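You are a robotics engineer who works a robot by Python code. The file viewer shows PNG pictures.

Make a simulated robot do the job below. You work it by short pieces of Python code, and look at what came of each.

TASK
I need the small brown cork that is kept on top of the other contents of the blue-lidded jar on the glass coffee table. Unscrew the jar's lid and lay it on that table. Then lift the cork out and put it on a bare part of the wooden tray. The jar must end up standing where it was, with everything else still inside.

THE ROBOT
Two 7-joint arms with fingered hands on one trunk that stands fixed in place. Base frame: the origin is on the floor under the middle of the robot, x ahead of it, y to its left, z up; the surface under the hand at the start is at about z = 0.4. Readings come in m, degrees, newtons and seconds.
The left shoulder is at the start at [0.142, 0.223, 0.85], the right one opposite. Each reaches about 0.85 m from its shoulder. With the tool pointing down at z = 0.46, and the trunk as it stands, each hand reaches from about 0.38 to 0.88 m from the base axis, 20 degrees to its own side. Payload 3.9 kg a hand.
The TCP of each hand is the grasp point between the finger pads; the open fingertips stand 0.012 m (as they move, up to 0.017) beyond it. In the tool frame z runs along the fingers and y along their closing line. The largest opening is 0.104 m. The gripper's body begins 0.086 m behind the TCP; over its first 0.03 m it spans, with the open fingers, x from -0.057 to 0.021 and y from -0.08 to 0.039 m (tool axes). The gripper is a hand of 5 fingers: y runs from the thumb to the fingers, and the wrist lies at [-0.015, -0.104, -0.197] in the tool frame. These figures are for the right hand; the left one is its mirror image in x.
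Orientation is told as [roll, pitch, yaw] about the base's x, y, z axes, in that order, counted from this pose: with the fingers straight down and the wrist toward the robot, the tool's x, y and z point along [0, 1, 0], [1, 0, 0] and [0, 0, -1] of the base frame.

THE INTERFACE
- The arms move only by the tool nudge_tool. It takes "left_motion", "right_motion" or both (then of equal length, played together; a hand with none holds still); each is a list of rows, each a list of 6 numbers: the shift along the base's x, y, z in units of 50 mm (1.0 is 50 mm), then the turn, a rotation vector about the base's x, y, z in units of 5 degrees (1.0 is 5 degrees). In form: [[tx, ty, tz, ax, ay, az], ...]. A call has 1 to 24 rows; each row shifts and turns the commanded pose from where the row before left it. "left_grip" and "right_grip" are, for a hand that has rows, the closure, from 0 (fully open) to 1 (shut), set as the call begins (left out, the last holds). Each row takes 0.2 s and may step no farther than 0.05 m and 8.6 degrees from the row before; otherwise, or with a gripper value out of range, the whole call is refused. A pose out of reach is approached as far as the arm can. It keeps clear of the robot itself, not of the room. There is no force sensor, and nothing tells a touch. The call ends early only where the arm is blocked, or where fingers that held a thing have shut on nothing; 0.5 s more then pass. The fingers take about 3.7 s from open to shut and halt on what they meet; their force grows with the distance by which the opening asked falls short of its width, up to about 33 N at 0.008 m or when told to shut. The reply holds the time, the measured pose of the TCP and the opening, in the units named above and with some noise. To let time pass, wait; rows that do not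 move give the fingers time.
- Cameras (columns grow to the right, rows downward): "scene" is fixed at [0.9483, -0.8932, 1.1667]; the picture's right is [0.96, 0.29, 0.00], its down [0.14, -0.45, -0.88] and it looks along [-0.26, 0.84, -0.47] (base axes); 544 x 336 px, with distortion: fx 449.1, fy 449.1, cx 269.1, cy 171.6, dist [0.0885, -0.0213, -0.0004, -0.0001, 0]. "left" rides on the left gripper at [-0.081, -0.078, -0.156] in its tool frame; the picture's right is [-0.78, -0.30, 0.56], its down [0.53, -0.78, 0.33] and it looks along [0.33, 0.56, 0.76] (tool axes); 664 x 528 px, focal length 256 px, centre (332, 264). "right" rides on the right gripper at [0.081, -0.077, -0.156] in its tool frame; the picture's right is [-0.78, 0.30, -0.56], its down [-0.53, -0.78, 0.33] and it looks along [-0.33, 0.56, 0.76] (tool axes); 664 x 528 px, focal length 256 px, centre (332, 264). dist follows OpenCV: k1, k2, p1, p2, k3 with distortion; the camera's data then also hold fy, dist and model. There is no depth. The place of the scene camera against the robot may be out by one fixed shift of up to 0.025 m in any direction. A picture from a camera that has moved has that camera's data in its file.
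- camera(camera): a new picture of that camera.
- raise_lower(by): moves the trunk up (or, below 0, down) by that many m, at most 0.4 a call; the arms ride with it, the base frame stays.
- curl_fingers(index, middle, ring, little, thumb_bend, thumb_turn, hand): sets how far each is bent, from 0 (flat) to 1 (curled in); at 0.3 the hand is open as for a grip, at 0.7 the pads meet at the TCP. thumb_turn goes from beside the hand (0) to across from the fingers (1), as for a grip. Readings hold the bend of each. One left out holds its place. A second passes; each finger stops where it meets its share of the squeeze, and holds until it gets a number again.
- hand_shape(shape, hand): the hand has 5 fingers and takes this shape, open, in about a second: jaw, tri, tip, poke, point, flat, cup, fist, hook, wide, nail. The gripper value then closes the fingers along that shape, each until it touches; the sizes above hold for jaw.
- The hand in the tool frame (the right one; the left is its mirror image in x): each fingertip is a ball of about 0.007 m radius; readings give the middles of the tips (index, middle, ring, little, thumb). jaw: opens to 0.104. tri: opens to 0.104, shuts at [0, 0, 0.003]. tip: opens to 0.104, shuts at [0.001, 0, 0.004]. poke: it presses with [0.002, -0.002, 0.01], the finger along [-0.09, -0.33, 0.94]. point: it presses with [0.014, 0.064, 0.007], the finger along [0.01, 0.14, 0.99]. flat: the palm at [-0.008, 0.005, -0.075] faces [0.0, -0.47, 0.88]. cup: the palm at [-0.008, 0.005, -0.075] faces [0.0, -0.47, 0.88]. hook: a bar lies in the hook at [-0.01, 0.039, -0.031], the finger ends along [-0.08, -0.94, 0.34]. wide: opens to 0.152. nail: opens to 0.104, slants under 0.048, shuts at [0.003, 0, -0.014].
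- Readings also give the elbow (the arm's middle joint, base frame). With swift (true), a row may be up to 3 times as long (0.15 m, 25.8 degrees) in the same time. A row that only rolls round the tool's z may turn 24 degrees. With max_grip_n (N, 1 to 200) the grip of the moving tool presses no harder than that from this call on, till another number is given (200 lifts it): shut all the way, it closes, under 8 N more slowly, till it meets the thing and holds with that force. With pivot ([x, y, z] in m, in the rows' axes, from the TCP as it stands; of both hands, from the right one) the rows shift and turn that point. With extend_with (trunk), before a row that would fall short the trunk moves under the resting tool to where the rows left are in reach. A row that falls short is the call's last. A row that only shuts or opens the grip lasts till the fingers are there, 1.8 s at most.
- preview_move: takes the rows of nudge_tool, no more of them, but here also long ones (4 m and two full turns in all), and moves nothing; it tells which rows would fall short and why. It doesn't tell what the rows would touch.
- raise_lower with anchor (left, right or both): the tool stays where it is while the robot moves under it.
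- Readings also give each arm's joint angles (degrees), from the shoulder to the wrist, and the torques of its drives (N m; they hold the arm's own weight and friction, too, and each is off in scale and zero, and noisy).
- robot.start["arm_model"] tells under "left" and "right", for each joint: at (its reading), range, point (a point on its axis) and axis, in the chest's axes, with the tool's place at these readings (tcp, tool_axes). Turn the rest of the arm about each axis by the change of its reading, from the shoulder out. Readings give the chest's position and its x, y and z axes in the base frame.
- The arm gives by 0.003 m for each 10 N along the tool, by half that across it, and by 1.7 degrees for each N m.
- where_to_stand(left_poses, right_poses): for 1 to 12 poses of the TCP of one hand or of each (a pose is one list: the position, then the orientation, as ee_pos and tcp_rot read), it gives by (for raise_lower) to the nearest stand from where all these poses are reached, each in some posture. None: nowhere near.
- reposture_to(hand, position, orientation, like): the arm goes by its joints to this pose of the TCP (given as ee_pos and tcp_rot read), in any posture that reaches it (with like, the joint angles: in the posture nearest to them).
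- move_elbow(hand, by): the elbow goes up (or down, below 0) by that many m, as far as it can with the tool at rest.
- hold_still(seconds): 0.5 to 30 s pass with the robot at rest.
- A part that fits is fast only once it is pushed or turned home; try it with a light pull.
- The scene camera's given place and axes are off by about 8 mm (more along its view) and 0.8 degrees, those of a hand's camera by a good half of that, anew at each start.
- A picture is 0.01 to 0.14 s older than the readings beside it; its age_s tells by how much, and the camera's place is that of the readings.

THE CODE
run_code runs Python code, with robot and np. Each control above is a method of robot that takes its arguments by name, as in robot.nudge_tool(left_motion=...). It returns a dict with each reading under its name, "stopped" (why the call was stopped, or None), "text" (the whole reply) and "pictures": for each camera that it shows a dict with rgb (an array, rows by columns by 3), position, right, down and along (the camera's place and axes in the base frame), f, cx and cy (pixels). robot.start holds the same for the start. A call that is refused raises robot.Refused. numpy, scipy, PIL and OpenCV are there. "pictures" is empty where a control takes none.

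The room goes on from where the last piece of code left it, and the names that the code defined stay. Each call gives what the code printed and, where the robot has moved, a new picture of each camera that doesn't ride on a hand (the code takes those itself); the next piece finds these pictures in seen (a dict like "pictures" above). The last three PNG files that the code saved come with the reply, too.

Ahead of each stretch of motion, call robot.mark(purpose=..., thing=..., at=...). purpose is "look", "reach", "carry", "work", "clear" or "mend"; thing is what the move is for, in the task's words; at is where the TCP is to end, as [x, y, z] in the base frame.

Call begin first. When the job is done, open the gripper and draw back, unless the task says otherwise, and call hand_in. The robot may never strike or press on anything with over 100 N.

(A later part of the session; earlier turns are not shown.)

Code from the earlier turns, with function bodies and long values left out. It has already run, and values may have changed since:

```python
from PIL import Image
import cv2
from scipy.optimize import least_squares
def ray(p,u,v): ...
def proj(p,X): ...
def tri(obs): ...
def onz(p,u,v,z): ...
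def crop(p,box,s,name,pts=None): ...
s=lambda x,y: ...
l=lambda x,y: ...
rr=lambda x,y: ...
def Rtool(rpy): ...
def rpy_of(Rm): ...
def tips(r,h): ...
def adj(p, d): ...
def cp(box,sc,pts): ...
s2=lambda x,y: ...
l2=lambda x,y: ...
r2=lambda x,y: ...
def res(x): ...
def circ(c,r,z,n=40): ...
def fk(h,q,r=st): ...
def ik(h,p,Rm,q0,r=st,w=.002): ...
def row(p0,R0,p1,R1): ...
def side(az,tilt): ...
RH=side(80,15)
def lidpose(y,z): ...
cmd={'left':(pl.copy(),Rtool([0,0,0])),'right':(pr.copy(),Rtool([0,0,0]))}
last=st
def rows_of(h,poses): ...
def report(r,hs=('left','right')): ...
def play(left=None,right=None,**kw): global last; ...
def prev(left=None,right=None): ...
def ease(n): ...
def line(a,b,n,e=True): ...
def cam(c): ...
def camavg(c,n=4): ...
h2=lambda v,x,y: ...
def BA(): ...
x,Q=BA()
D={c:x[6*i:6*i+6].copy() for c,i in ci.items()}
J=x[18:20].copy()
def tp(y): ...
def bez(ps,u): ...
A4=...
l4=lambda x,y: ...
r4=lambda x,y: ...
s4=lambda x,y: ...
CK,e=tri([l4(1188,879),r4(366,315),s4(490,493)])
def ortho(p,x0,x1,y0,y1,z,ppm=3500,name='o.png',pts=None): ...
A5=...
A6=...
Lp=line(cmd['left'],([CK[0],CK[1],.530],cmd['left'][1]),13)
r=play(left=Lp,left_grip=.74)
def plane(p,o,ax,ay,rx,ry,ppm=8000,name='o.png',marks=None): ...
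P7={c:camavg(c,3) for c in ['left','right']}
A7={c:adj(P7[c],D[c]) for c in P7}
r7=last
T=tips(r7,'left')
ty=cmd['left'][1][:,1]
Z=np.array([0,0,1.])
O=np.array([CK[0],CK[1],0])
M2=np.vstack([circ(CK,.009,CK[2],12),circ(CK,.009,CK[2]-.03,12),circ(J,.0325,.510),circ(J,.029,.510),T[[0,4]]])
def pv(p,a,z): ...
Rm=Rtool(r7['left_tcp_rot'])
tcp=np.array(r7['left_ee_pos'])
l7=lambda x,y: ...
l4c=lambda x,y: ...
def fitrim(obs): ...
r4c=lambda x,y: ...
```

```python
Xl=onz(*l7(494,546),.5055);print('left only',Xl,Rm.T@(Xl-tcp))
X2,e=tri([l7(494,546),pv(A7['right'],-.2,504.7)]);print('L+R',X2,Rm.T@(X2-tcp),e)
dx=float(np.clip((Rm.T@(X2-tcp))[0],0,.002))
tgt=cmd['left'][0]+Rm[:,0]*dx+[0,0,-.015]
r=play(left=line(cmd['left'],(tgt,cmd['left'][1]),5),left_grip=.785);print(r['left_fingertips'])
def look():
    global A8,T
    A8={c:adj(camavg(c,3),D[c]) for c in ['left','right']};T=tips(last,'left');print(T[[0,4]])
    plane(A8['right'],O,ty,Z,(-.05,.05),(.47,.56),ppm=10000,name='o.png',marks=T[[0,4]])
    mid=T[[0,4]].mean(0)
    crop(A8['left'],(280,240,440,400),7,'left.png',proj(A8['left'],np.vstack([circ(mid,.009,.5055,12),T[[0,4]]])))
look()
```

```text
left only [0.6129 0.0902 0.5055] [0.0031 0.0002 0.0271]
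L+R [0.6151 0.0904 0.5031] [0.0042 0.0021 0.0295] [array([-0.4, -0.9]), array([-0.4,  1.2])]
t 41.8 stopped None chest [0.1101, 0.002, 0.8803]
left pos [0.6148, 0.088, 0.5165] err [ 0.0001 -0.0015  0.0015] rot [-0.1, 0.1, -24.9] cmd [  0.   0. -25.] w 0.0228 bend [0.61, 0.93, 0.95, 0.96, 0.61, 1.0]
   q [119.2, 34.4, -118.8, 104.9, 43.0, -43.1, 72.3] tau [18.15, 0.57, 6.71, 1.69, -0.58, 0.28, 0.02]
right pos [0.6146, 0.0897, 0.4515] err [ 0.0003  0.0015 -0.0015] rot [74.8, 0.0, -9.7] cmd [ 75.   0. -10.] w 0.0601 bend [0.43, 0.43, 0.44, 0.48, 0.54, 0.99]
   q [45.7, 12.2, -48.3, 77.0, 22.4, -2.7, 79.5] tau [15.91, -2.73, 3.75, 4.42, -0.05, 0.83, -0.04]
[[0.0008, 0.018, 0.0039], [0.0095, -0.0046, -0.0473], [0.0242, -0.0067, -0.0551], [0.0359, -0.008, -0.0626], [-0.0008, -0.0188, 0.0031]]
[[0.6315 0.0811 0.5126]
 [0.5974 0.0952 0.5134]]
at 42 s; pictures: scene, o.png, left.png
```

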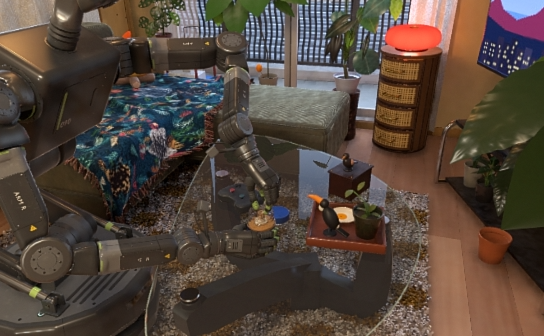

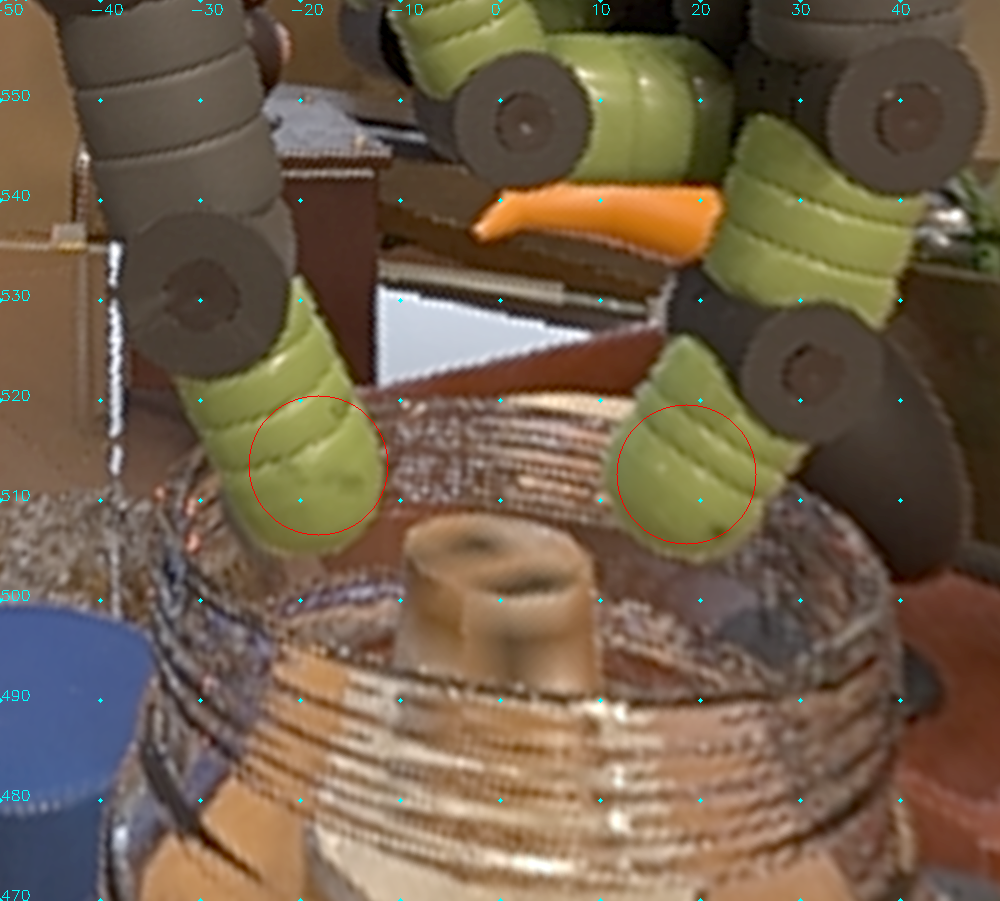

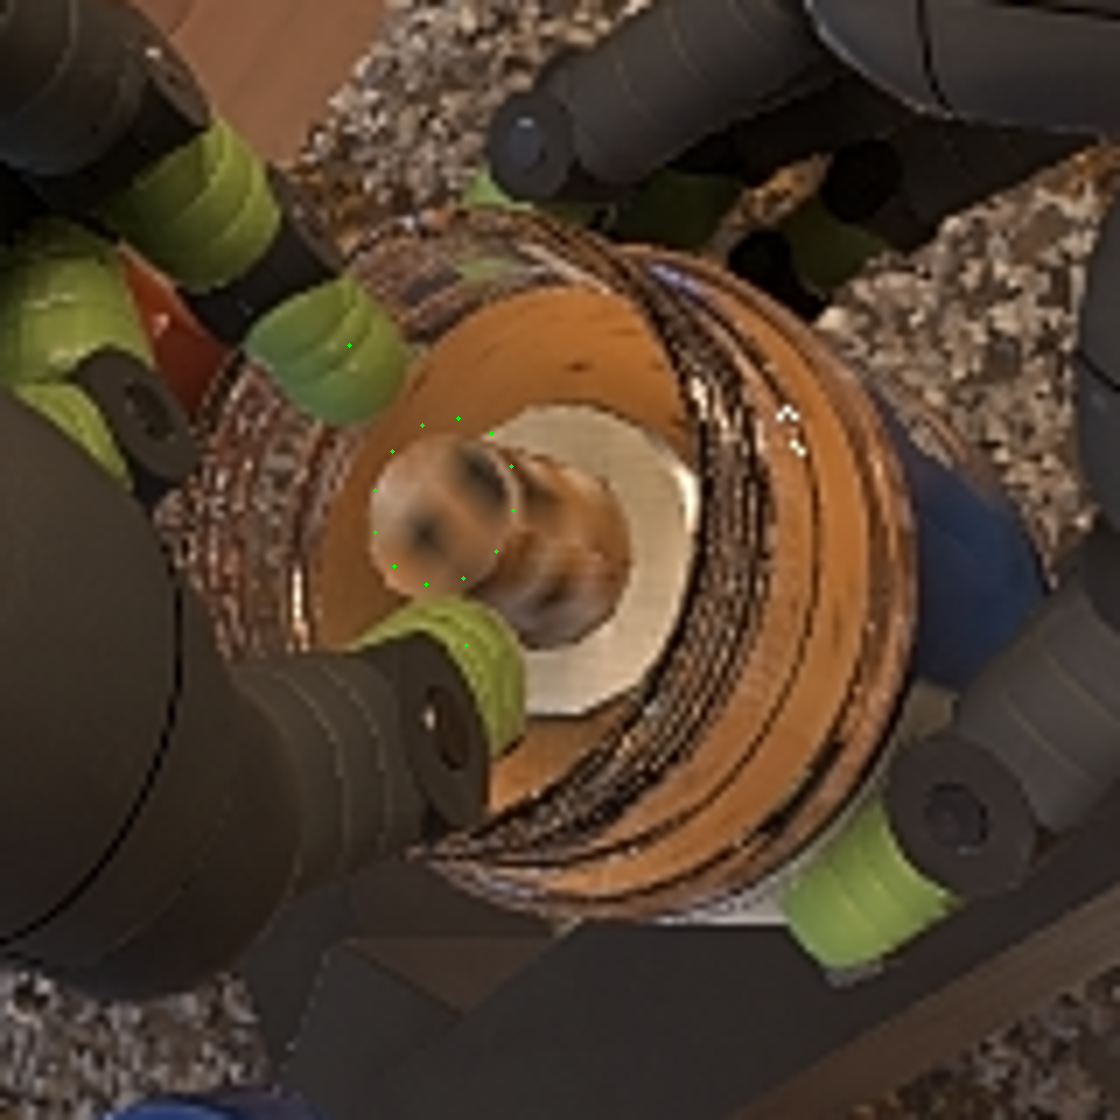

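```python
tgt=cmd['left'][0]+[0,0,-.0095]-.0004*Rm[:,0]
robot.mark(purpose='reach',thing='small brown cork',at=tgt.tolist())
r=play(left=line(cmd['left'],(tgt,cmd['left'][1]),5));print(r['left_fingertips'])
look()
```

```text
t 43.1 stopped None chest [0.1101, 0.002, 0.8803]
left pos [0.6141, 0.0884, 0.5076] err [-0.0005 -0.0007  0.0021] rot [-0.1, 0.2, -24.9] cmd [  0.   0. -25.] w 0.0229 bend [0.61, 0.93, 0.95, 0.96, 0.61, 1.0]
   q [117.7, 34.1, -118.6, 104.2, 41.6, -42.9, 72.8] tau [18.15, -0.26, 6.5, 1.6, -0.42, 0.24, 0.02]
right pos [0.6146, 0.0897, 0.4514] err [ 0.0003  0.0015 -0.0016] rot [74.8, 0.0, -9.7] cmd [ 75.   0. -10.] w 0.0601 bend [0.43, 0.43, 0.44, 0.48, 0.54, 0.99]
   q [45.7, 12.2, -48.3, 77.0, 22.4, -2.7, 79.5] tau [16.02, -2.97, 3.83, 4.34, -0.04, 0.84, -0.05]
[[0.0008, 0.018, 0.0039], [0.0095, -0.0046, -0.0473], [0.0242, -0.0067, -0.0551], [0.0359, -0.008, -0.0626], [-0.0008, -0.0188, 0.0031]]
[[0.6307 0.0815 0.5036]
 [0.5967 0.0956 0.5046]]
at 43 s; pictures: scene, o.png, left.png
```

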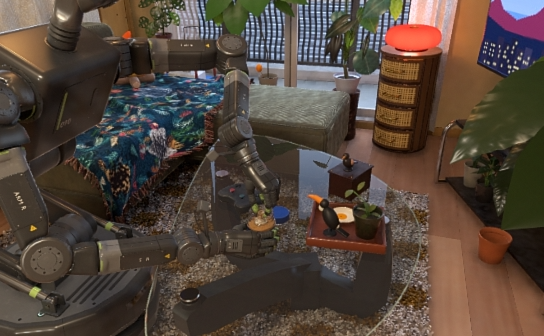

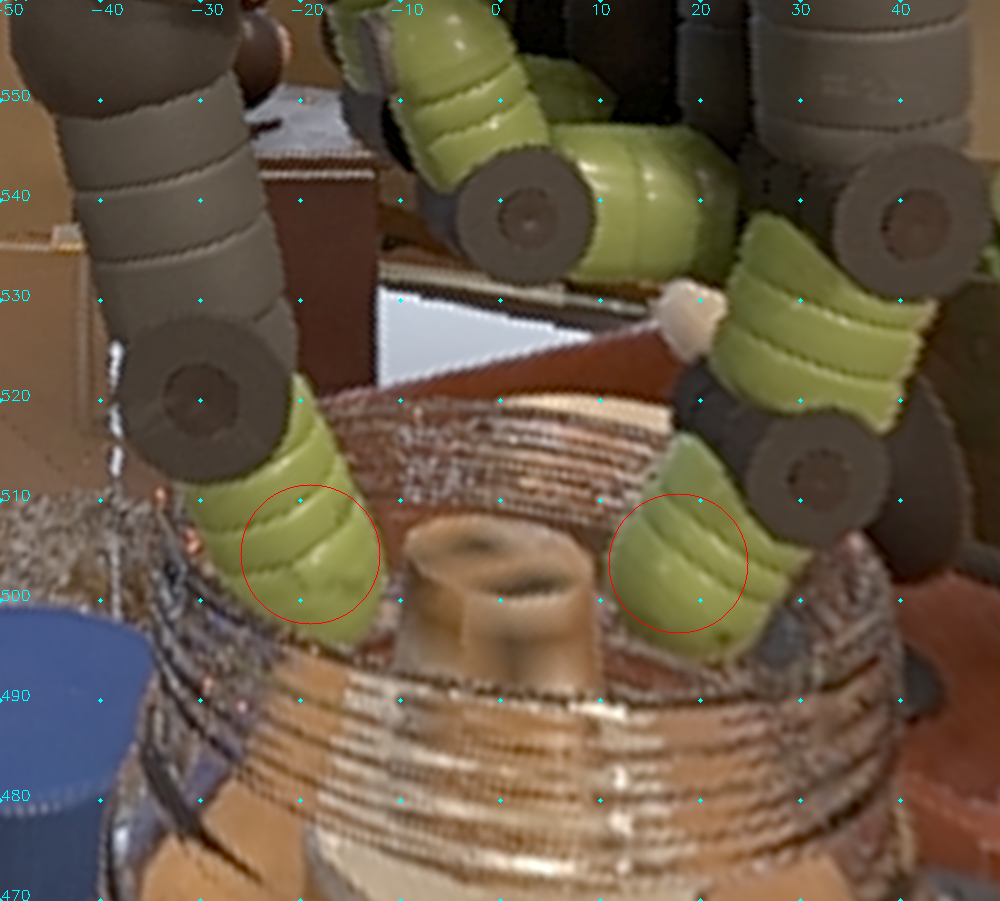

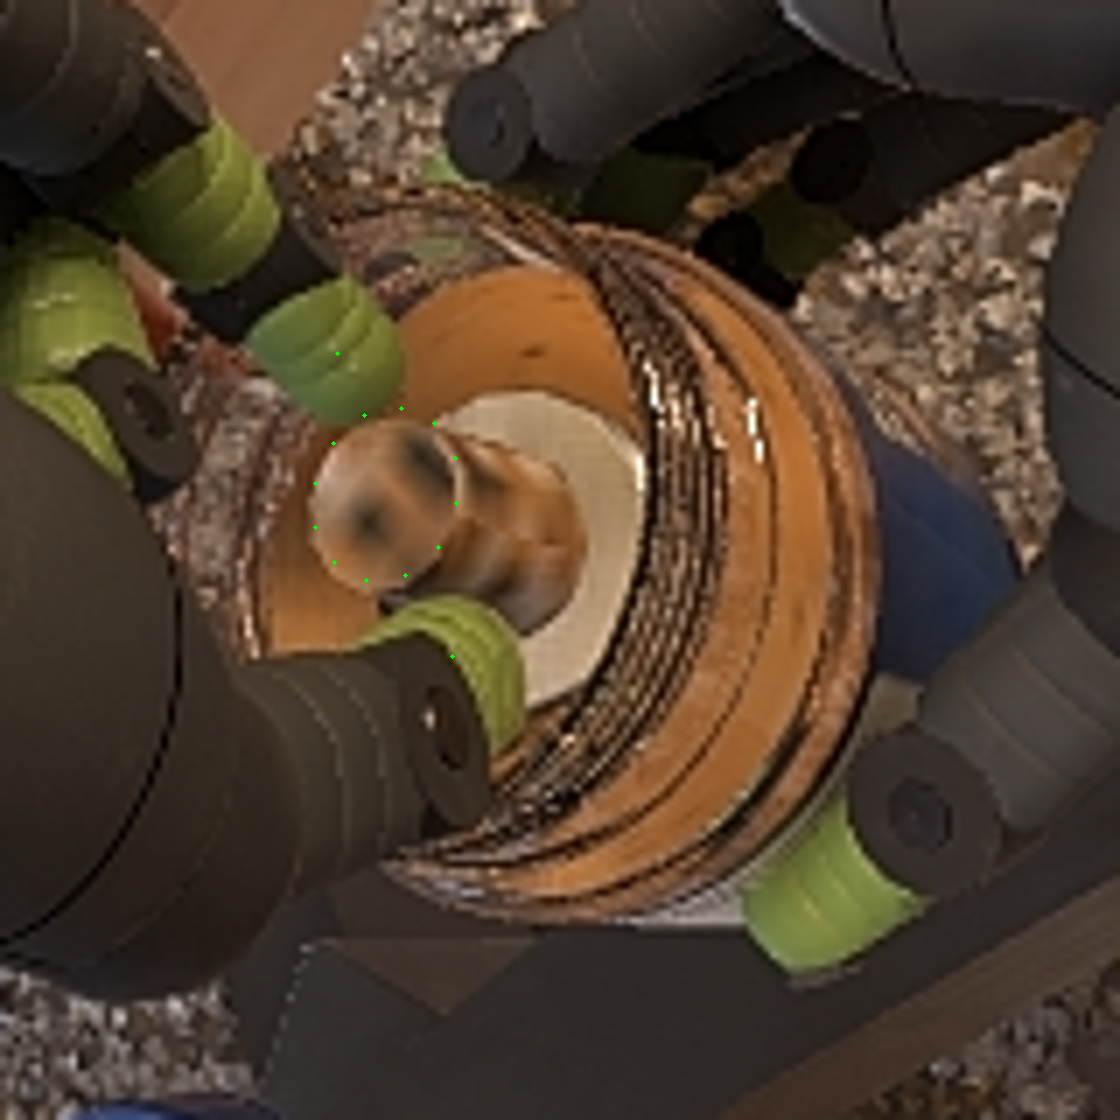

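```python
p=cmd['left'][0];Rc=cmd['left'][1]
Lp=[(p+[0,0,-.001],Rc)]+[(p+[0,0,-.002],Rc)]*6
r=play(left=Lp,left_grip=1.0,max_grip_n=5);print(r['left_fingertips'])
look()
```

```text
t 44.7 stopped None chest [0.11, 0.002, 0.8803]
left pos [0.6139, 0.0881, 0.5046] err [-0.0007 -0.001   0.0011] rot [-0.1, 0.1, -24.9] cmd [  0.   0. -25.] w 0.015 bend [0.64, 0.99, 1.0, 1.0, 0.64, 1.0]
   q [117.3, 34.1, -118.5, 104.0, 41.2, -42.8, 72.9] tau [18.45, 0.63, 6.26, 1.67, -0.38, 0.19, -0.02]
right pos [0.6146, 0.0897, 0.4514] err [ 0.0003  0.0015 -0.0016] rot [74.8, 0.0, -9.7] cmd [ 75.   0. -10.] w 0.0601 bend [0.43, 0.43, 0.44, 0.48, 0.54, 0.99]
   q [45.7, 12.2, -48.3, 77.0, 22.4, -2.7, 79.5] tau [15.97, -2.5, 3.69, 4.62, -0.01, 0.81, -0.05]
[[-0.0006, 0.014, 0.0039], [0.0073, -0.0035, -0.0567], [0.0255, -0.0069, -0.063], [0.036, -0.007, -0.068], [0.0005, -0.0149, 0.0027]]
[[0.6263 0.0817 0.5007]
 [0.6006 0.0948 0.5019]]
at 45 s; pictures: scene, o.png, left.png
```

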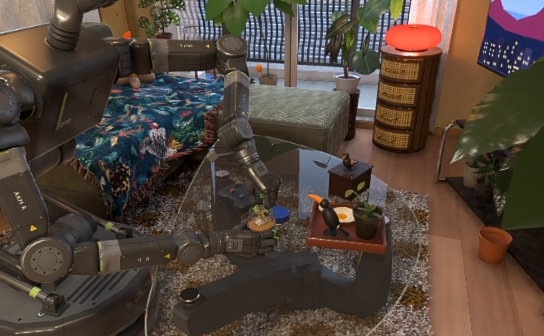

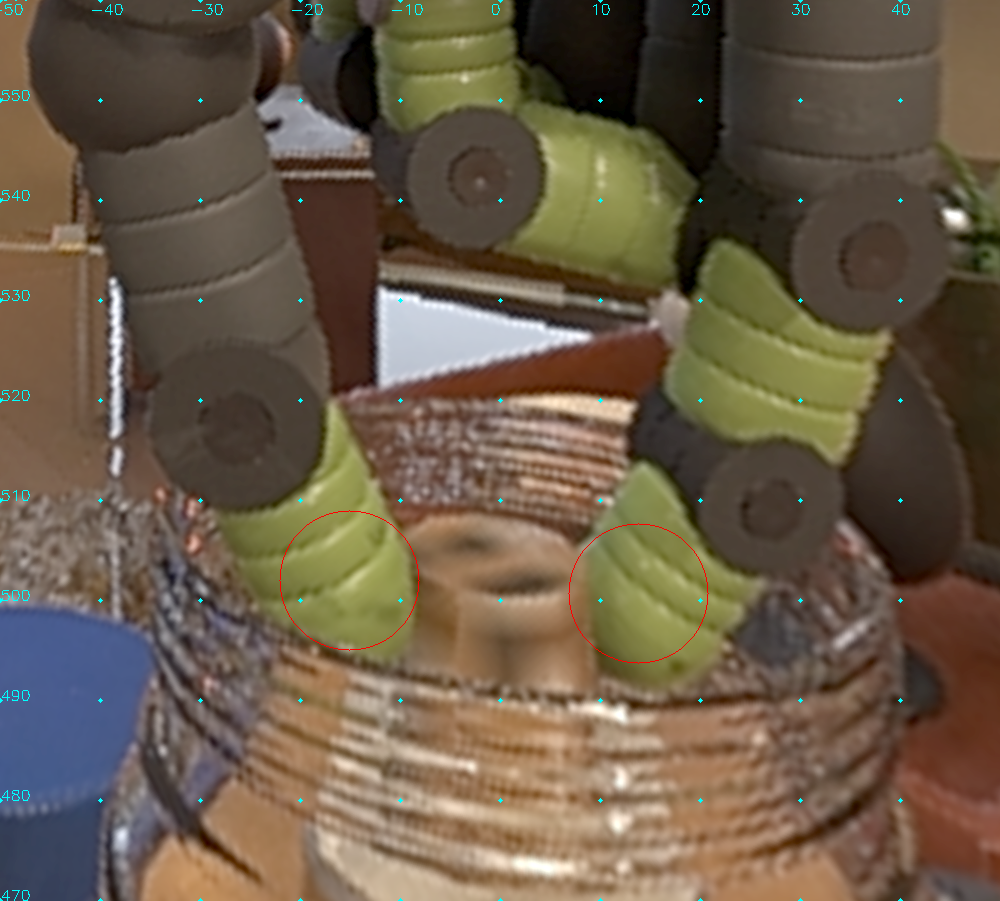

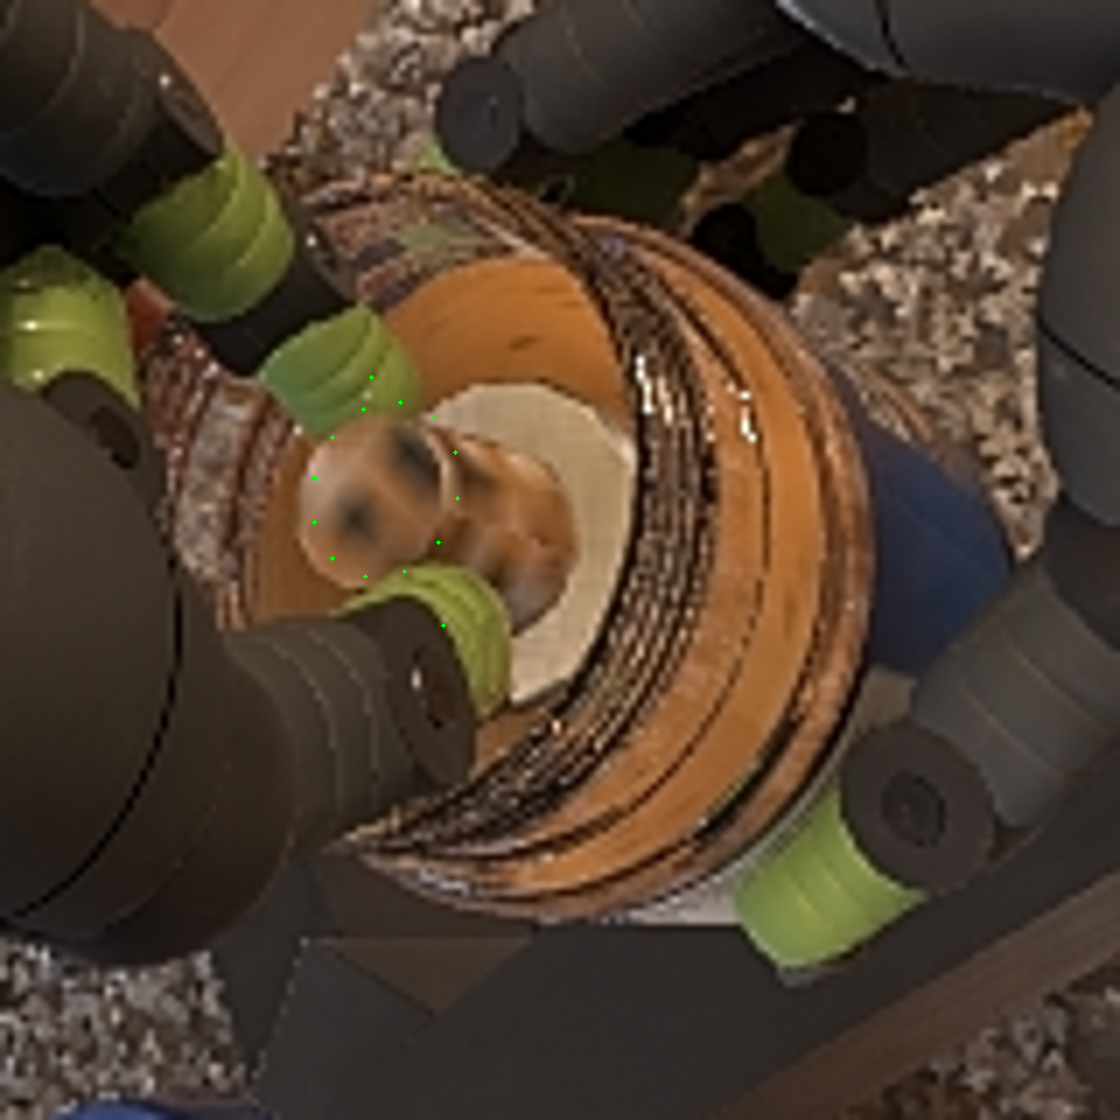

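```python
tgt=cmd['left'][0]+[0,0,.062]
robot.mark(purpose='carry',thing='small brown cork',at=tgt.tolist())
r=play(left=line(cmd['left'],(tgt,Rc),11));print(r['left_fingertips'])
A9={c:adj(camavg(c,3),D[c]) for c in ['left','right']};T=tips(last,'left')
plane(A9['right'],O,ty,Z,(-.06,.06),(.455,.60),ppm=7500,name='o.png',marks=T[[0,4]])
crop(A9['left'],(280,240,440,400),7,'left.png')
crop(A5['left'],(280,0,664,260),4,'s.png')
```

```text
t 47.2 stopped None chest [0.1101, 0.0021, 0.88]
left pos [0.6142, 0.0877, 0.5666] err [-0.0004 -0.0014  0.0011] rot [-0.1, 0.2, -24.9] cmd [  0.   0. -25.] w 0.015 bend [0.64, 1.0, 1.0, 1.0, 0.64, 1.0]
   q [126.6, 35.5, -118.8, 108.6, 50.9, -44.9, 69.5] tau [19.3, -0.15, 7.01, 0.88, -0.43, 0.19, -0.07]
right pos [0.6147, 0.0897, 0.4516] err [ 0.0004  0.0015 -0.0014] rot [74.8, -0.1, -9.7] cmd [ 75.   0. -10.] w 0.0604 bend [0.43, 0.43, 0.44, 0.48, 0.54, 0.99]
   q [45.7, 12.3, -48.3, 77.0, 22.4, -2.6, 79.5] tau [15.41, -2.06, 3.43, 4.55, 0.02, 0.62, -0.03]
[[-0.0006, 0.014, 0.0039], [0.0078, -0.0024, -0.0567], [0.0246, -0.0055, -0.0639], [0.0372, -0.0056, -0.0688], [-0.0005, -0.0148, 0.0023]]
at 47 s; pictures: scene, o.png, left.png, s.png
```

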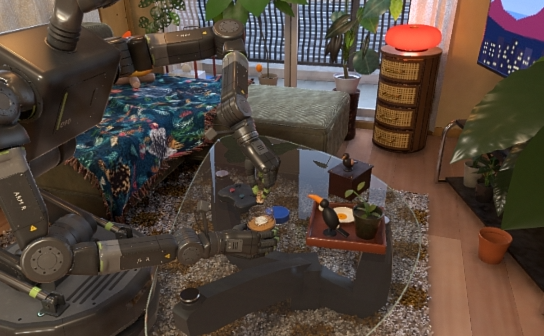

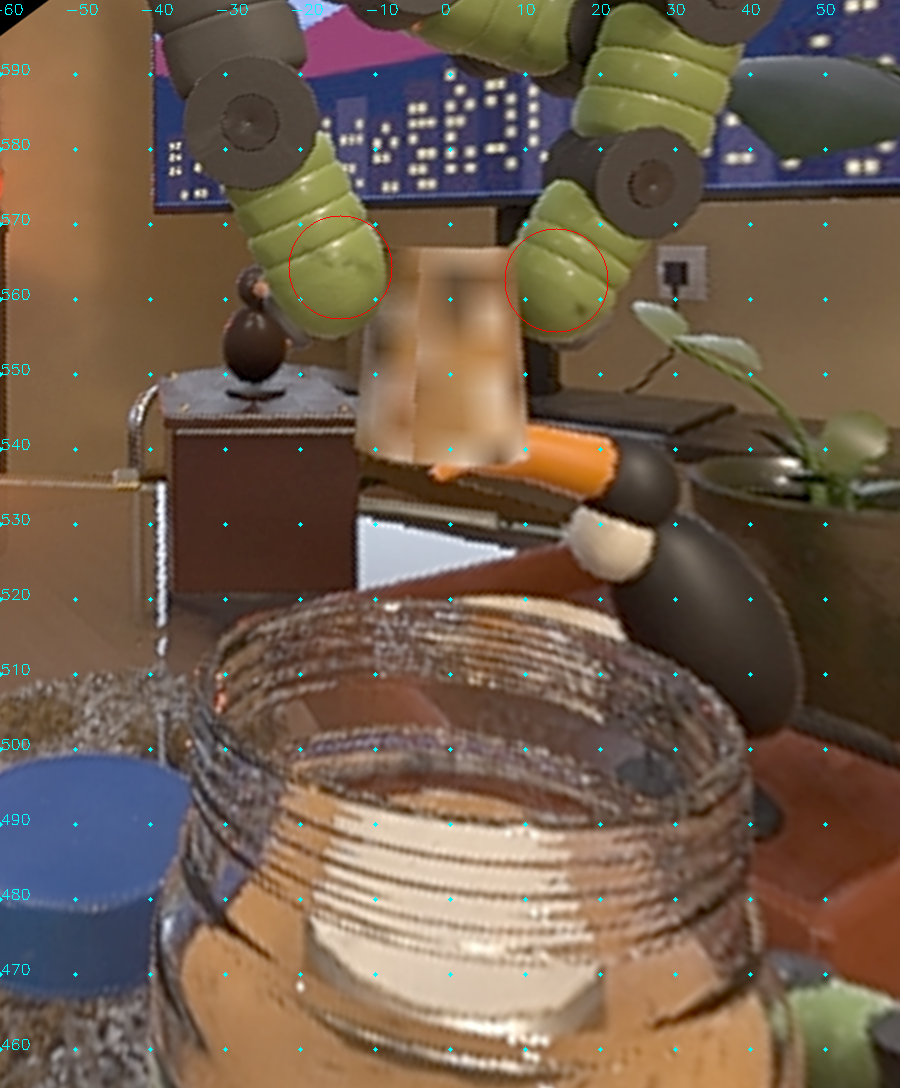

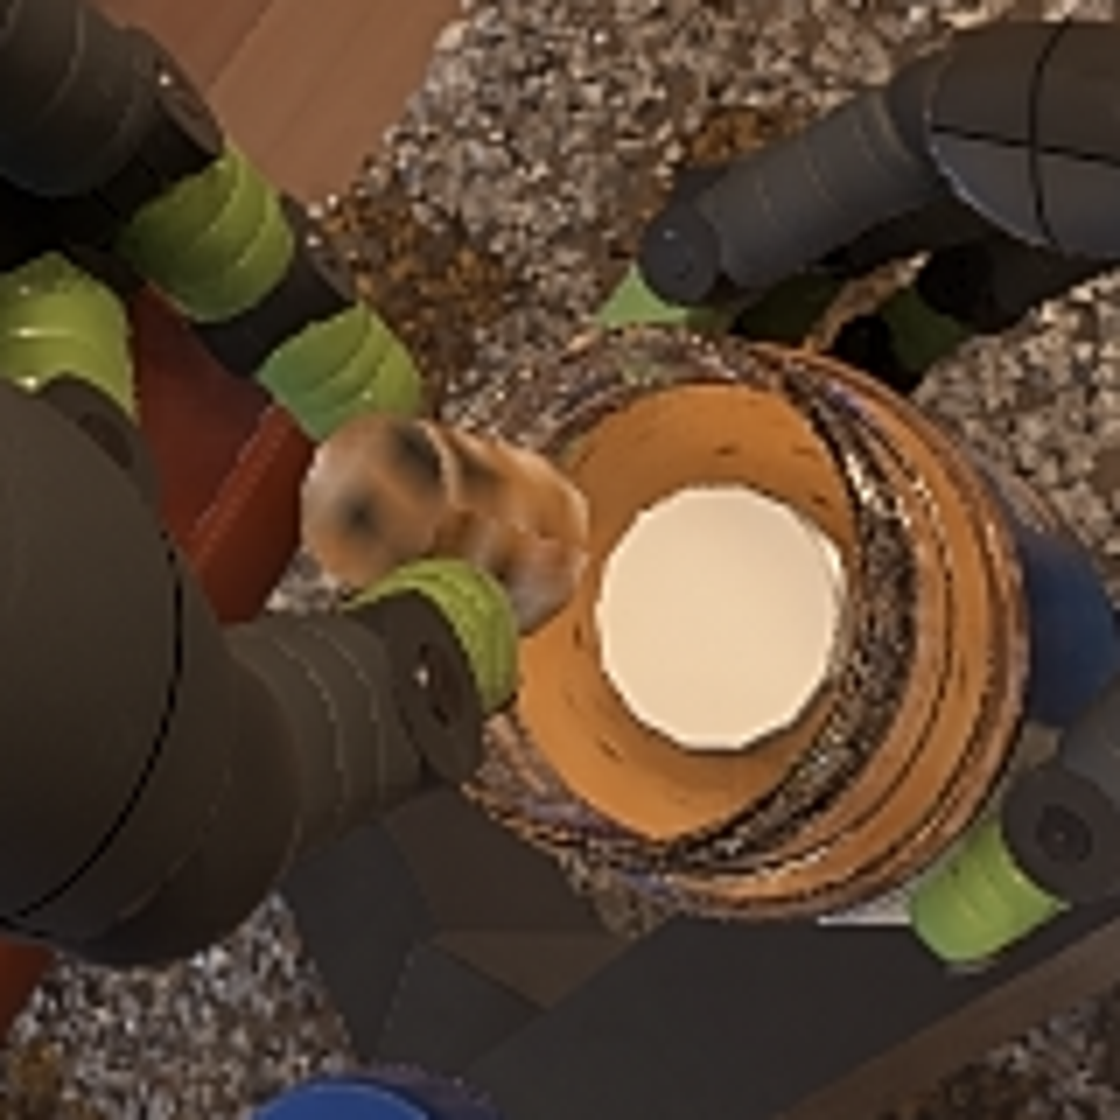

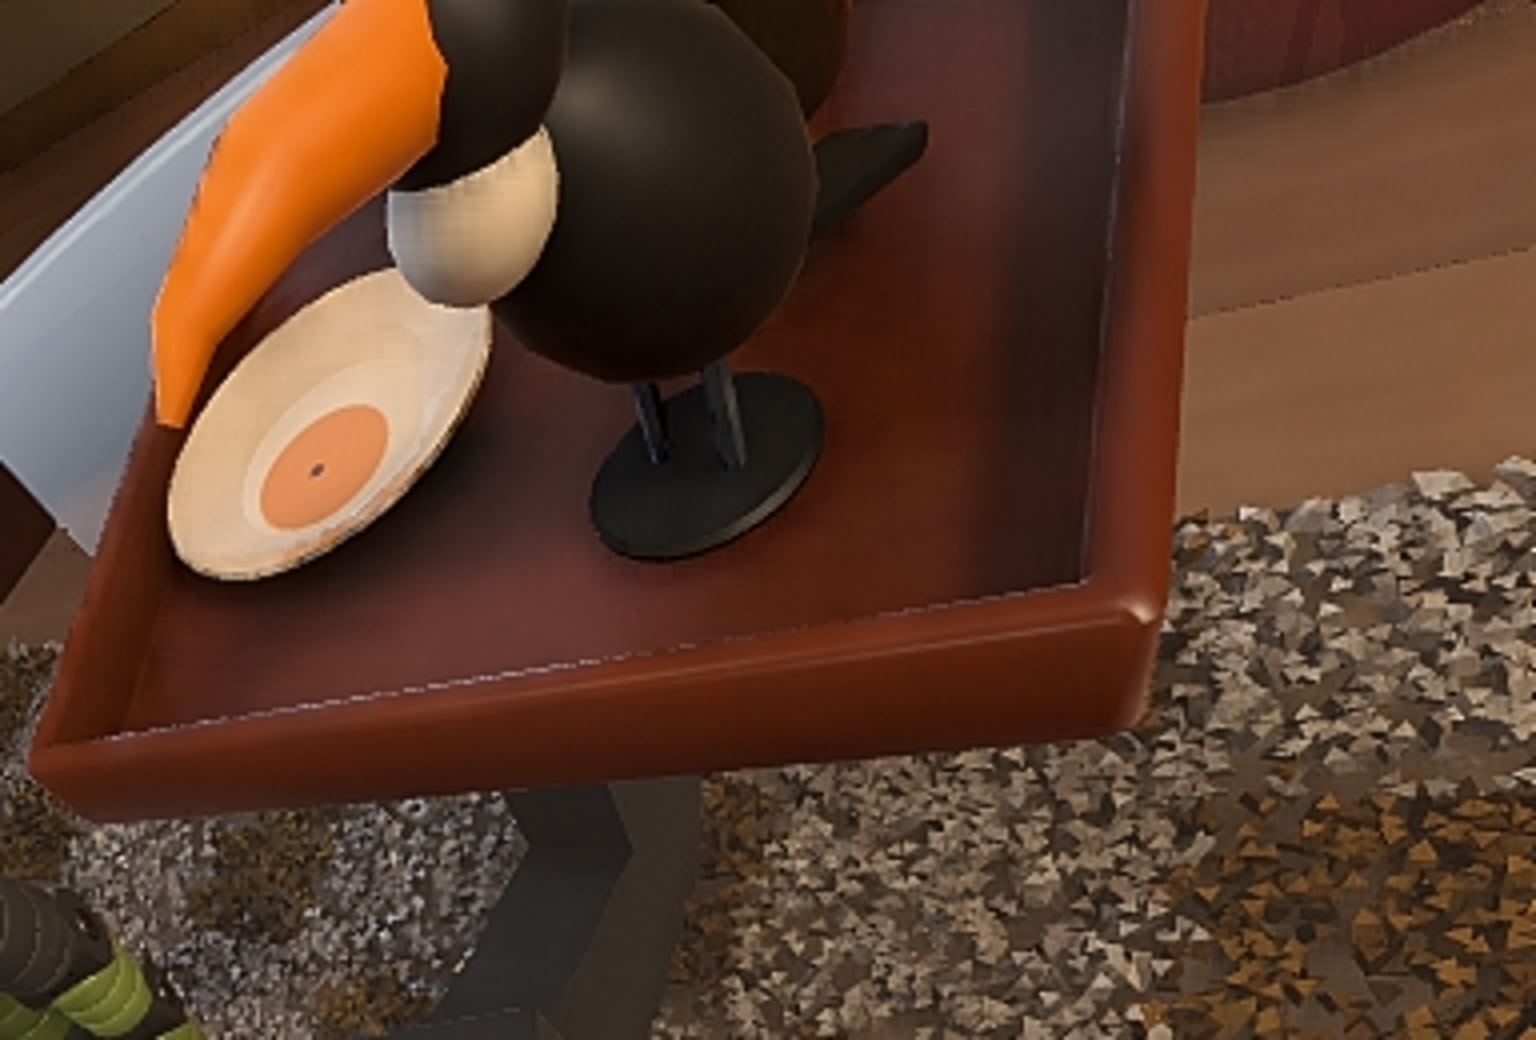

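```python
l5=lambda x,y:(A5['left'],280+x/4-.5,y/4-.5)
def og(p,x,y):
    u,v=proj(p,[.96-y/3500,.37-x/3500,.406])[0];return (p,u,v)
o4=lambda x,y:og(A4['left'],x,y);o0=lambda x,y:og(Q['left'],x,y)
print('hole',tri([l5(317,470),o4(311,524),o0(319,519)]))
print('inner NR top',tri([l5(1086,583),o4(860,738)]))
print('inner NL top',tri([l5(75,742),o4(135,810)]))
print('base centre top',tri([l5(710,450),o4(645,597)]))
print('floor FL',tri([o4(120,133),o0(128,125),(Q['right'],190/2-.5,185/2-.5)]))
print('head',tri([l4(887,305),r4(305,50)]),'body',tri([l4(942,322),r4(428,92)]),'bib',tri([l5(470,215),r4(330,103),l4(889,348)]))
def fitc(obs,x0):
    def f(x):return [np.linalg.norm(onz(*o,x[2])[:2]-x[:2])-x[3] for o in obs]
    s_=least_squares(f,x0,x_scale=.01);return s_.x,np.abs(s_.fun).max()
bowl,e=fitc([l5(*a) for a in [(168,510),(215,385),(330,290),(492,330),(440,450),(340,545),(240,580),(185,560)]]+[o4(*a) for a in [(139,480),(180,375),(290,322),(380,348),(175,585),(290,642)]]+[o0(*a) for a in [(168,490),(215,365),(325,320),(440,380),(478,480),(420,600),(310,636),(205,590)]],[.81,.28,.42,.04]);print('bowl',bowl,e)
print('bird base',fitc([l5(*a) for a in [(591,505),(612,450),(780,372),(822,415),(765,497),(660,550)]]+[o4(*a) for a in [(574,600),(600,648),(645,663),(695,640),(713,595)]],[.79,.19,.41,.02]))
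for z in (.402,.405,.408,.411):print(z,'floor/left wall line',onz(*l5(123,733),z)[:2],onz(*l5(165,585),z)[:2],onz(*o4(195,795),z)[:2],onz(*o4(178,640),z)[:2],onz(*o4(120,133),z)[:2])
for z in (.422,.425):print(z,'near inner top',[onz(*l5(*a),z)[:2] for a in [(105,740),(400,690),(700,642)]],[onz(*o4(*a),z)[:2] for a in [(150,808),(400,783),(600,764)]])
ortho(A5['left'],.69,.88,.15,.37,.406,ppm=4500,name='o.png')
```

```text
hole (array([0.8095, 0.2792, 0.4078]), [array([-0.5, -0.5]), array([ 0.7, -0.3]), array([0. , 0.4])])
inner NR top (array([0.7416, 0.1226, 0.4228]), [array([-2.7,  0.3]), array([1.7, 0.1])])
inner NL top (array([0.7295, 0.3262, 0.4104]), [array([-2. ,  2.2]), array([ 1.6, -1.6])])
base centre top (array([0.7869, 0.1826, 0.4112]), [array([-2.7,  1.2]), array([ 2. , -0.5])])
floor FL (array([0.9247, 0.3336, 0.4036]), [array([ 2.4, -0.6]), array([0.3, 0.4]), array([-2.1, -2. ])])
head (array([0.7718, 0.1918, 0.4975]), [array([ 0.6, -0.5]), array([-0.2,  0.4])]) body (array([0.792 , 0.1828, 0.4571]), [array([-0.2,  0.2]), array([ 0.1, -0.2])]) bib (array([0.7624, 0.1921, 0.4821]), [array([-0.4, -0.8]), array([-0. ,  0.4]), array([ 0.5, -0.2])])
bowl [0.8154 0.2777 0.4159 0.0443] 0.002115232457777956
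bird base (array([0.7903, 0.1851, 0.4068, 0.0197]), np.float64(0.0012488103373159108))
0.402 floor/left wall line [0.7399 0.3178] [0.7866 0.3244] [0.7344 0.3173] [0.7794 0.3222] [0.9264 0.339 ]
0.405 floor/left wall line [0.7378 0.3141] [0.7837 0.3205] [0.7332 0.315 ] [0.7777 0.3199] [0.9231 0.3365]
0.408 floor/left wall line [0.7357 0.3104] [0.7808 0.3167] [0.7321 0.3128] [0.776  0.3176] [0.9198 0.3341]
0.411 floor/left wall line [0.7337 0.3067] [0.7779 0.3129] [0.7309 0.3105] [0.7743 0.3153] [0.9165 0.3316]
0.422 near inner top [array([0.7244, 0.2984]), array([0.7329, 0.2212]), array([0.7381, 0.1683])] [array([0.7231, 0.3144]), array([0.7298, 0.2472]), array([0.7349, 0.1935])]
0.425 near inner top [array([0.7224, 0.2946]), array([0.7307, 0.219 ]), array([0.7358, 0.1672])] [array([0.7219, 0.312 ]), array([0.7286, 0.2457]), array([0.7336, 0.1926])]
at 47 s; pictures: o.png
```

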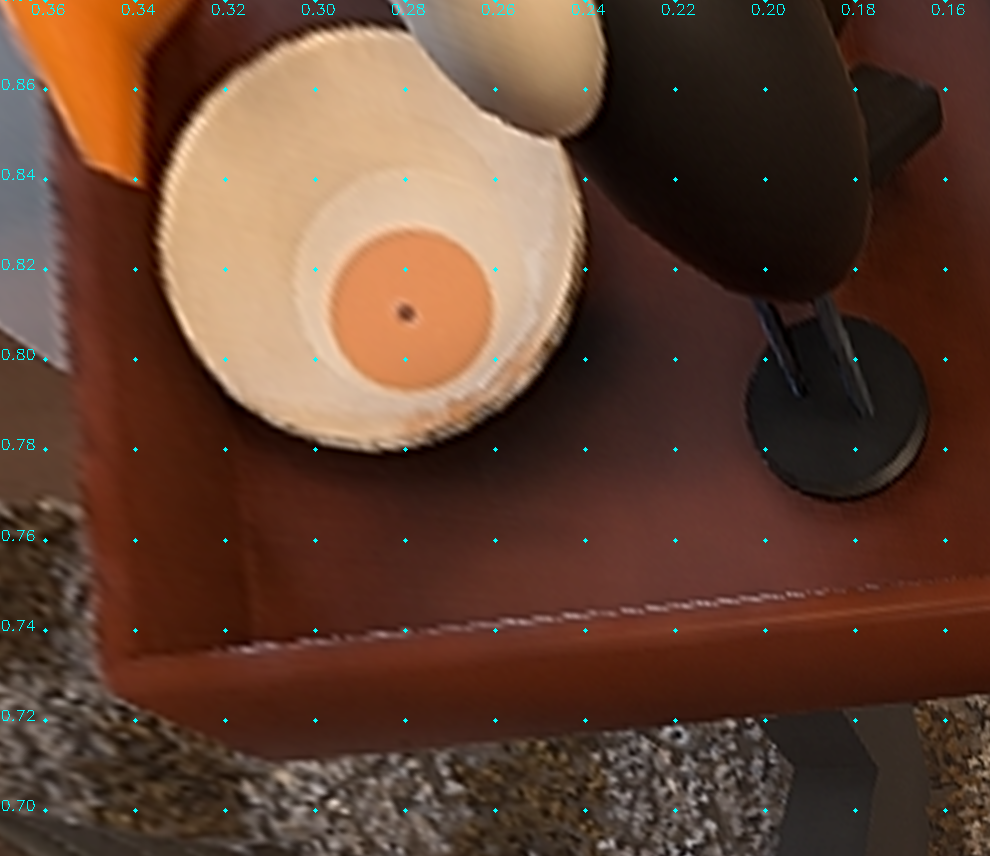

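```python
print('leaf',tri([l4(811,124),(A6['right'],700/3-.5,510/3-.5)]),tri([l4(742,80),(Q['right'],184/2-.5,118/2-.5)]))
TG=np.array([.7525,.2595]);a=cmd['left'][0].copy();e=np.array([TG[0],TG[1],.462]);n=22
Lp=[(bez([a,[.62,.20,.58],[.73,.29,.58],[TG[0],TG[1],.56],[TG[0],TG[1],.52],e],u),Rc) for u in ease(n)]
b=cmd['right'][0].copy()
Rp=[cmd['right']]*9+[(bez([b,b-.13*RH[:,2],[.59,-.06,.57]],u),RH) for u in ease(13)]
print(np.hstack([[p for p,_ in Lp],[p for p,_ in Rp]]))
ok=prev(Lp+[(np.array([TG[0],TG[1],.427]),Rc)],Rp+[Rp[-1]])
```

```text
leaf (array([0.8119, 0.2212, 0.547 ]), [array([-2.8,  4.1]), array([ 0.9, -2. ])]) (array([0.8665, 0.2718, 0.5423]), [array([-0.2,  0. ]), array([0.2, 0.1])])
[[ 0.6148  0.0925  0.5659  0.6143  0.0882  0.453 ]
 [ 0.6157  0.1019  0.5671  0.6143  0.0882  0.453 ]
 [ 0.6184  0.1166  0.5688  0.6143  0.0882  0.453 ]
 [ 0.6237  0.1353  0.5707  0.6143  0.0882  0.453 ]
 [ 0.6322  0.1565  0.5724  0.6143  0.0882  0.453 ]
 [ 0.6441  0.1786  0.5736  0.6143  0.0882  0.453 ]
 [ 0.6586  0.2     0.5739  0.6143  0.0882  0.453 ]
 [ 0.6748  0.219   0.5729  0.6143  0.0882  0.453 ]
 [ 0.6913  0.2347  0.5704  0.6143  0.0882  0.453 ]
 [ 0.7069  0.2465  0.5662  0.6136  0.0841  0.4541]
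 [ 0.7205  0.2544  0.5602  0.6116  0.0729  0.4575]
 [ 0.7315  0.259   0.5525  0.6087  0.0566  0.463 ]
 [ 0.7397  0.261   0.5431  0.6054  0.0374  0.4707]
 [ 0.7454  0.2614  0.5324  0.602   0.0174  0.4806]
 [ 0.749   0.261   0.5208  0.5988 -0.0018  0.4925]
 [ 0.751   0.2604  0.5088  0.596  -0.0189  0.506 ]
 [ 0.7519  0.2599  0.497   0.5937 -0.033   0.5204]
 [ 0.7523  0.2597  0.4859  0.5921 -0.0439  0.5349]
 [ 0.7525  0.2595  0.4762  0.591  -0.0515  0.5484]
 [ 0.7525  0.2595  0.4687  0.5904 -0.0565  0.5596]
 [ 0.7525  0.2595  0.4637  0.5901 -0.0591  0.5672]
 [ 0.7525  0.2595  0.462   0.59   -0.06    0.57  ]]
every row is in reach
left fingertips at the last pose, as now bent (base frame): [[0.764, 0.252, 0.424], [0.752, 0.267, 0.485], [0.758, 0.283, 0.492], [0.762, 0.295, 0.497], [0.738, 0.264, 0.425]]
right fingertips at the last pose, as now bent (base frame): [[0.632, -0.062, 0.574], [0.631, -0.066, 0.556], [0.63, -0.074, 0.543], [0.624, -0.089, 0.531], [0.55, -0.05, 0.568]]
at 47 s; pictures: scene
```

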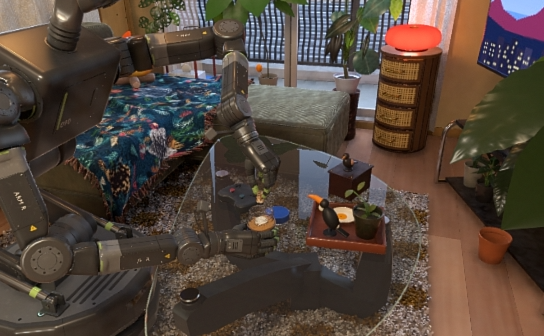

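```python
lf,e_=tri([l4(811,124),(Q['scene'],190+931/6-.5,130+403/6-.5)]);print(lf,e_,Rc.T@(lf-e))
if ok and (Rc.T@(lf-e))[1]>.058:
    robot.mark(purpose='carry',thing='small brown cork',at=[TG[0],TG[1],.43])
    r=play(Lp,Rp,right_grip=0.0);print(r['left_fingertips'])
    A10={c:adj(camavg(c,3),D[c]) for c in ['left','right','scene']};T=tips(last,'left');mid=T[[0,4]].mean(0)
    crop(A10['left'],(260,200,500,440),5,'left.png',proj(A10['left'],circ(mid,.011,.404,16)))
    u,v=proj(A10['right'],[.7,.2,.45])[0].astype(int)
    crop(A10['right'],(u-80,v-80,u+80,v+100),6,'right.png',proj(A10['right'],np.vstack([circ(mid,.011,.404,10),circ(J,.0335,.5085)])))
    crop(A10['scene'],(230,150,390,270),7,'s.png')
```

```text
[0.8252 0.2207 0.5268] [array([11.4, 13.3]), array([ 1.9, -4.4])] [-0.0045  0.0823 -0.0648]
t 52.1 stopped None chest [0.1116, -0.0002, 0.8782]
left pos [0.752, 0.2574, 0.4636] err [-0.0005 -0.0021  0.0016] rot [0.1, -0.2, -25.0] cmd [  0.   0. -25.] w 0.0131 bend [0.64, 1.0, 1.0, 1.0, 0.65, 1.0]
   q [109.8, 36.8, -115.6, 61.7, 100.0, -22.6, -1.7] tau [21.23, 0.84, 5.64, 0.34, 0.04, 0.56, -0.02]
right pos [0.5902, -0.0606, 0.5686] err [ 0.0002 -0.0006 -0.0014] rot [74.9, 0.1, -9.8] cmd [ 75.   0. -10.] w 0.0965 bend [0.3, 0.3, 0.29, 0.31, 0.34, 0.97]
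   q [43.9, 42.3, -42.8, 109.0, 33.5, -12.2, 88.6] tau [13.78, 6.36, 5.88, 3.54, -0.1, 0.9, -0.16]
[[-0.0006, 0.014, 0.0039], [0.0078, -0.0024, -0.0567], [0.0246, -0.0055, -0.0639], [0.0372, -0.0056, -0.0688], [-0.0005, -0.0148, 0.0023]]
at 56 s; pictures: scene, left.png, right.png, s.png
```

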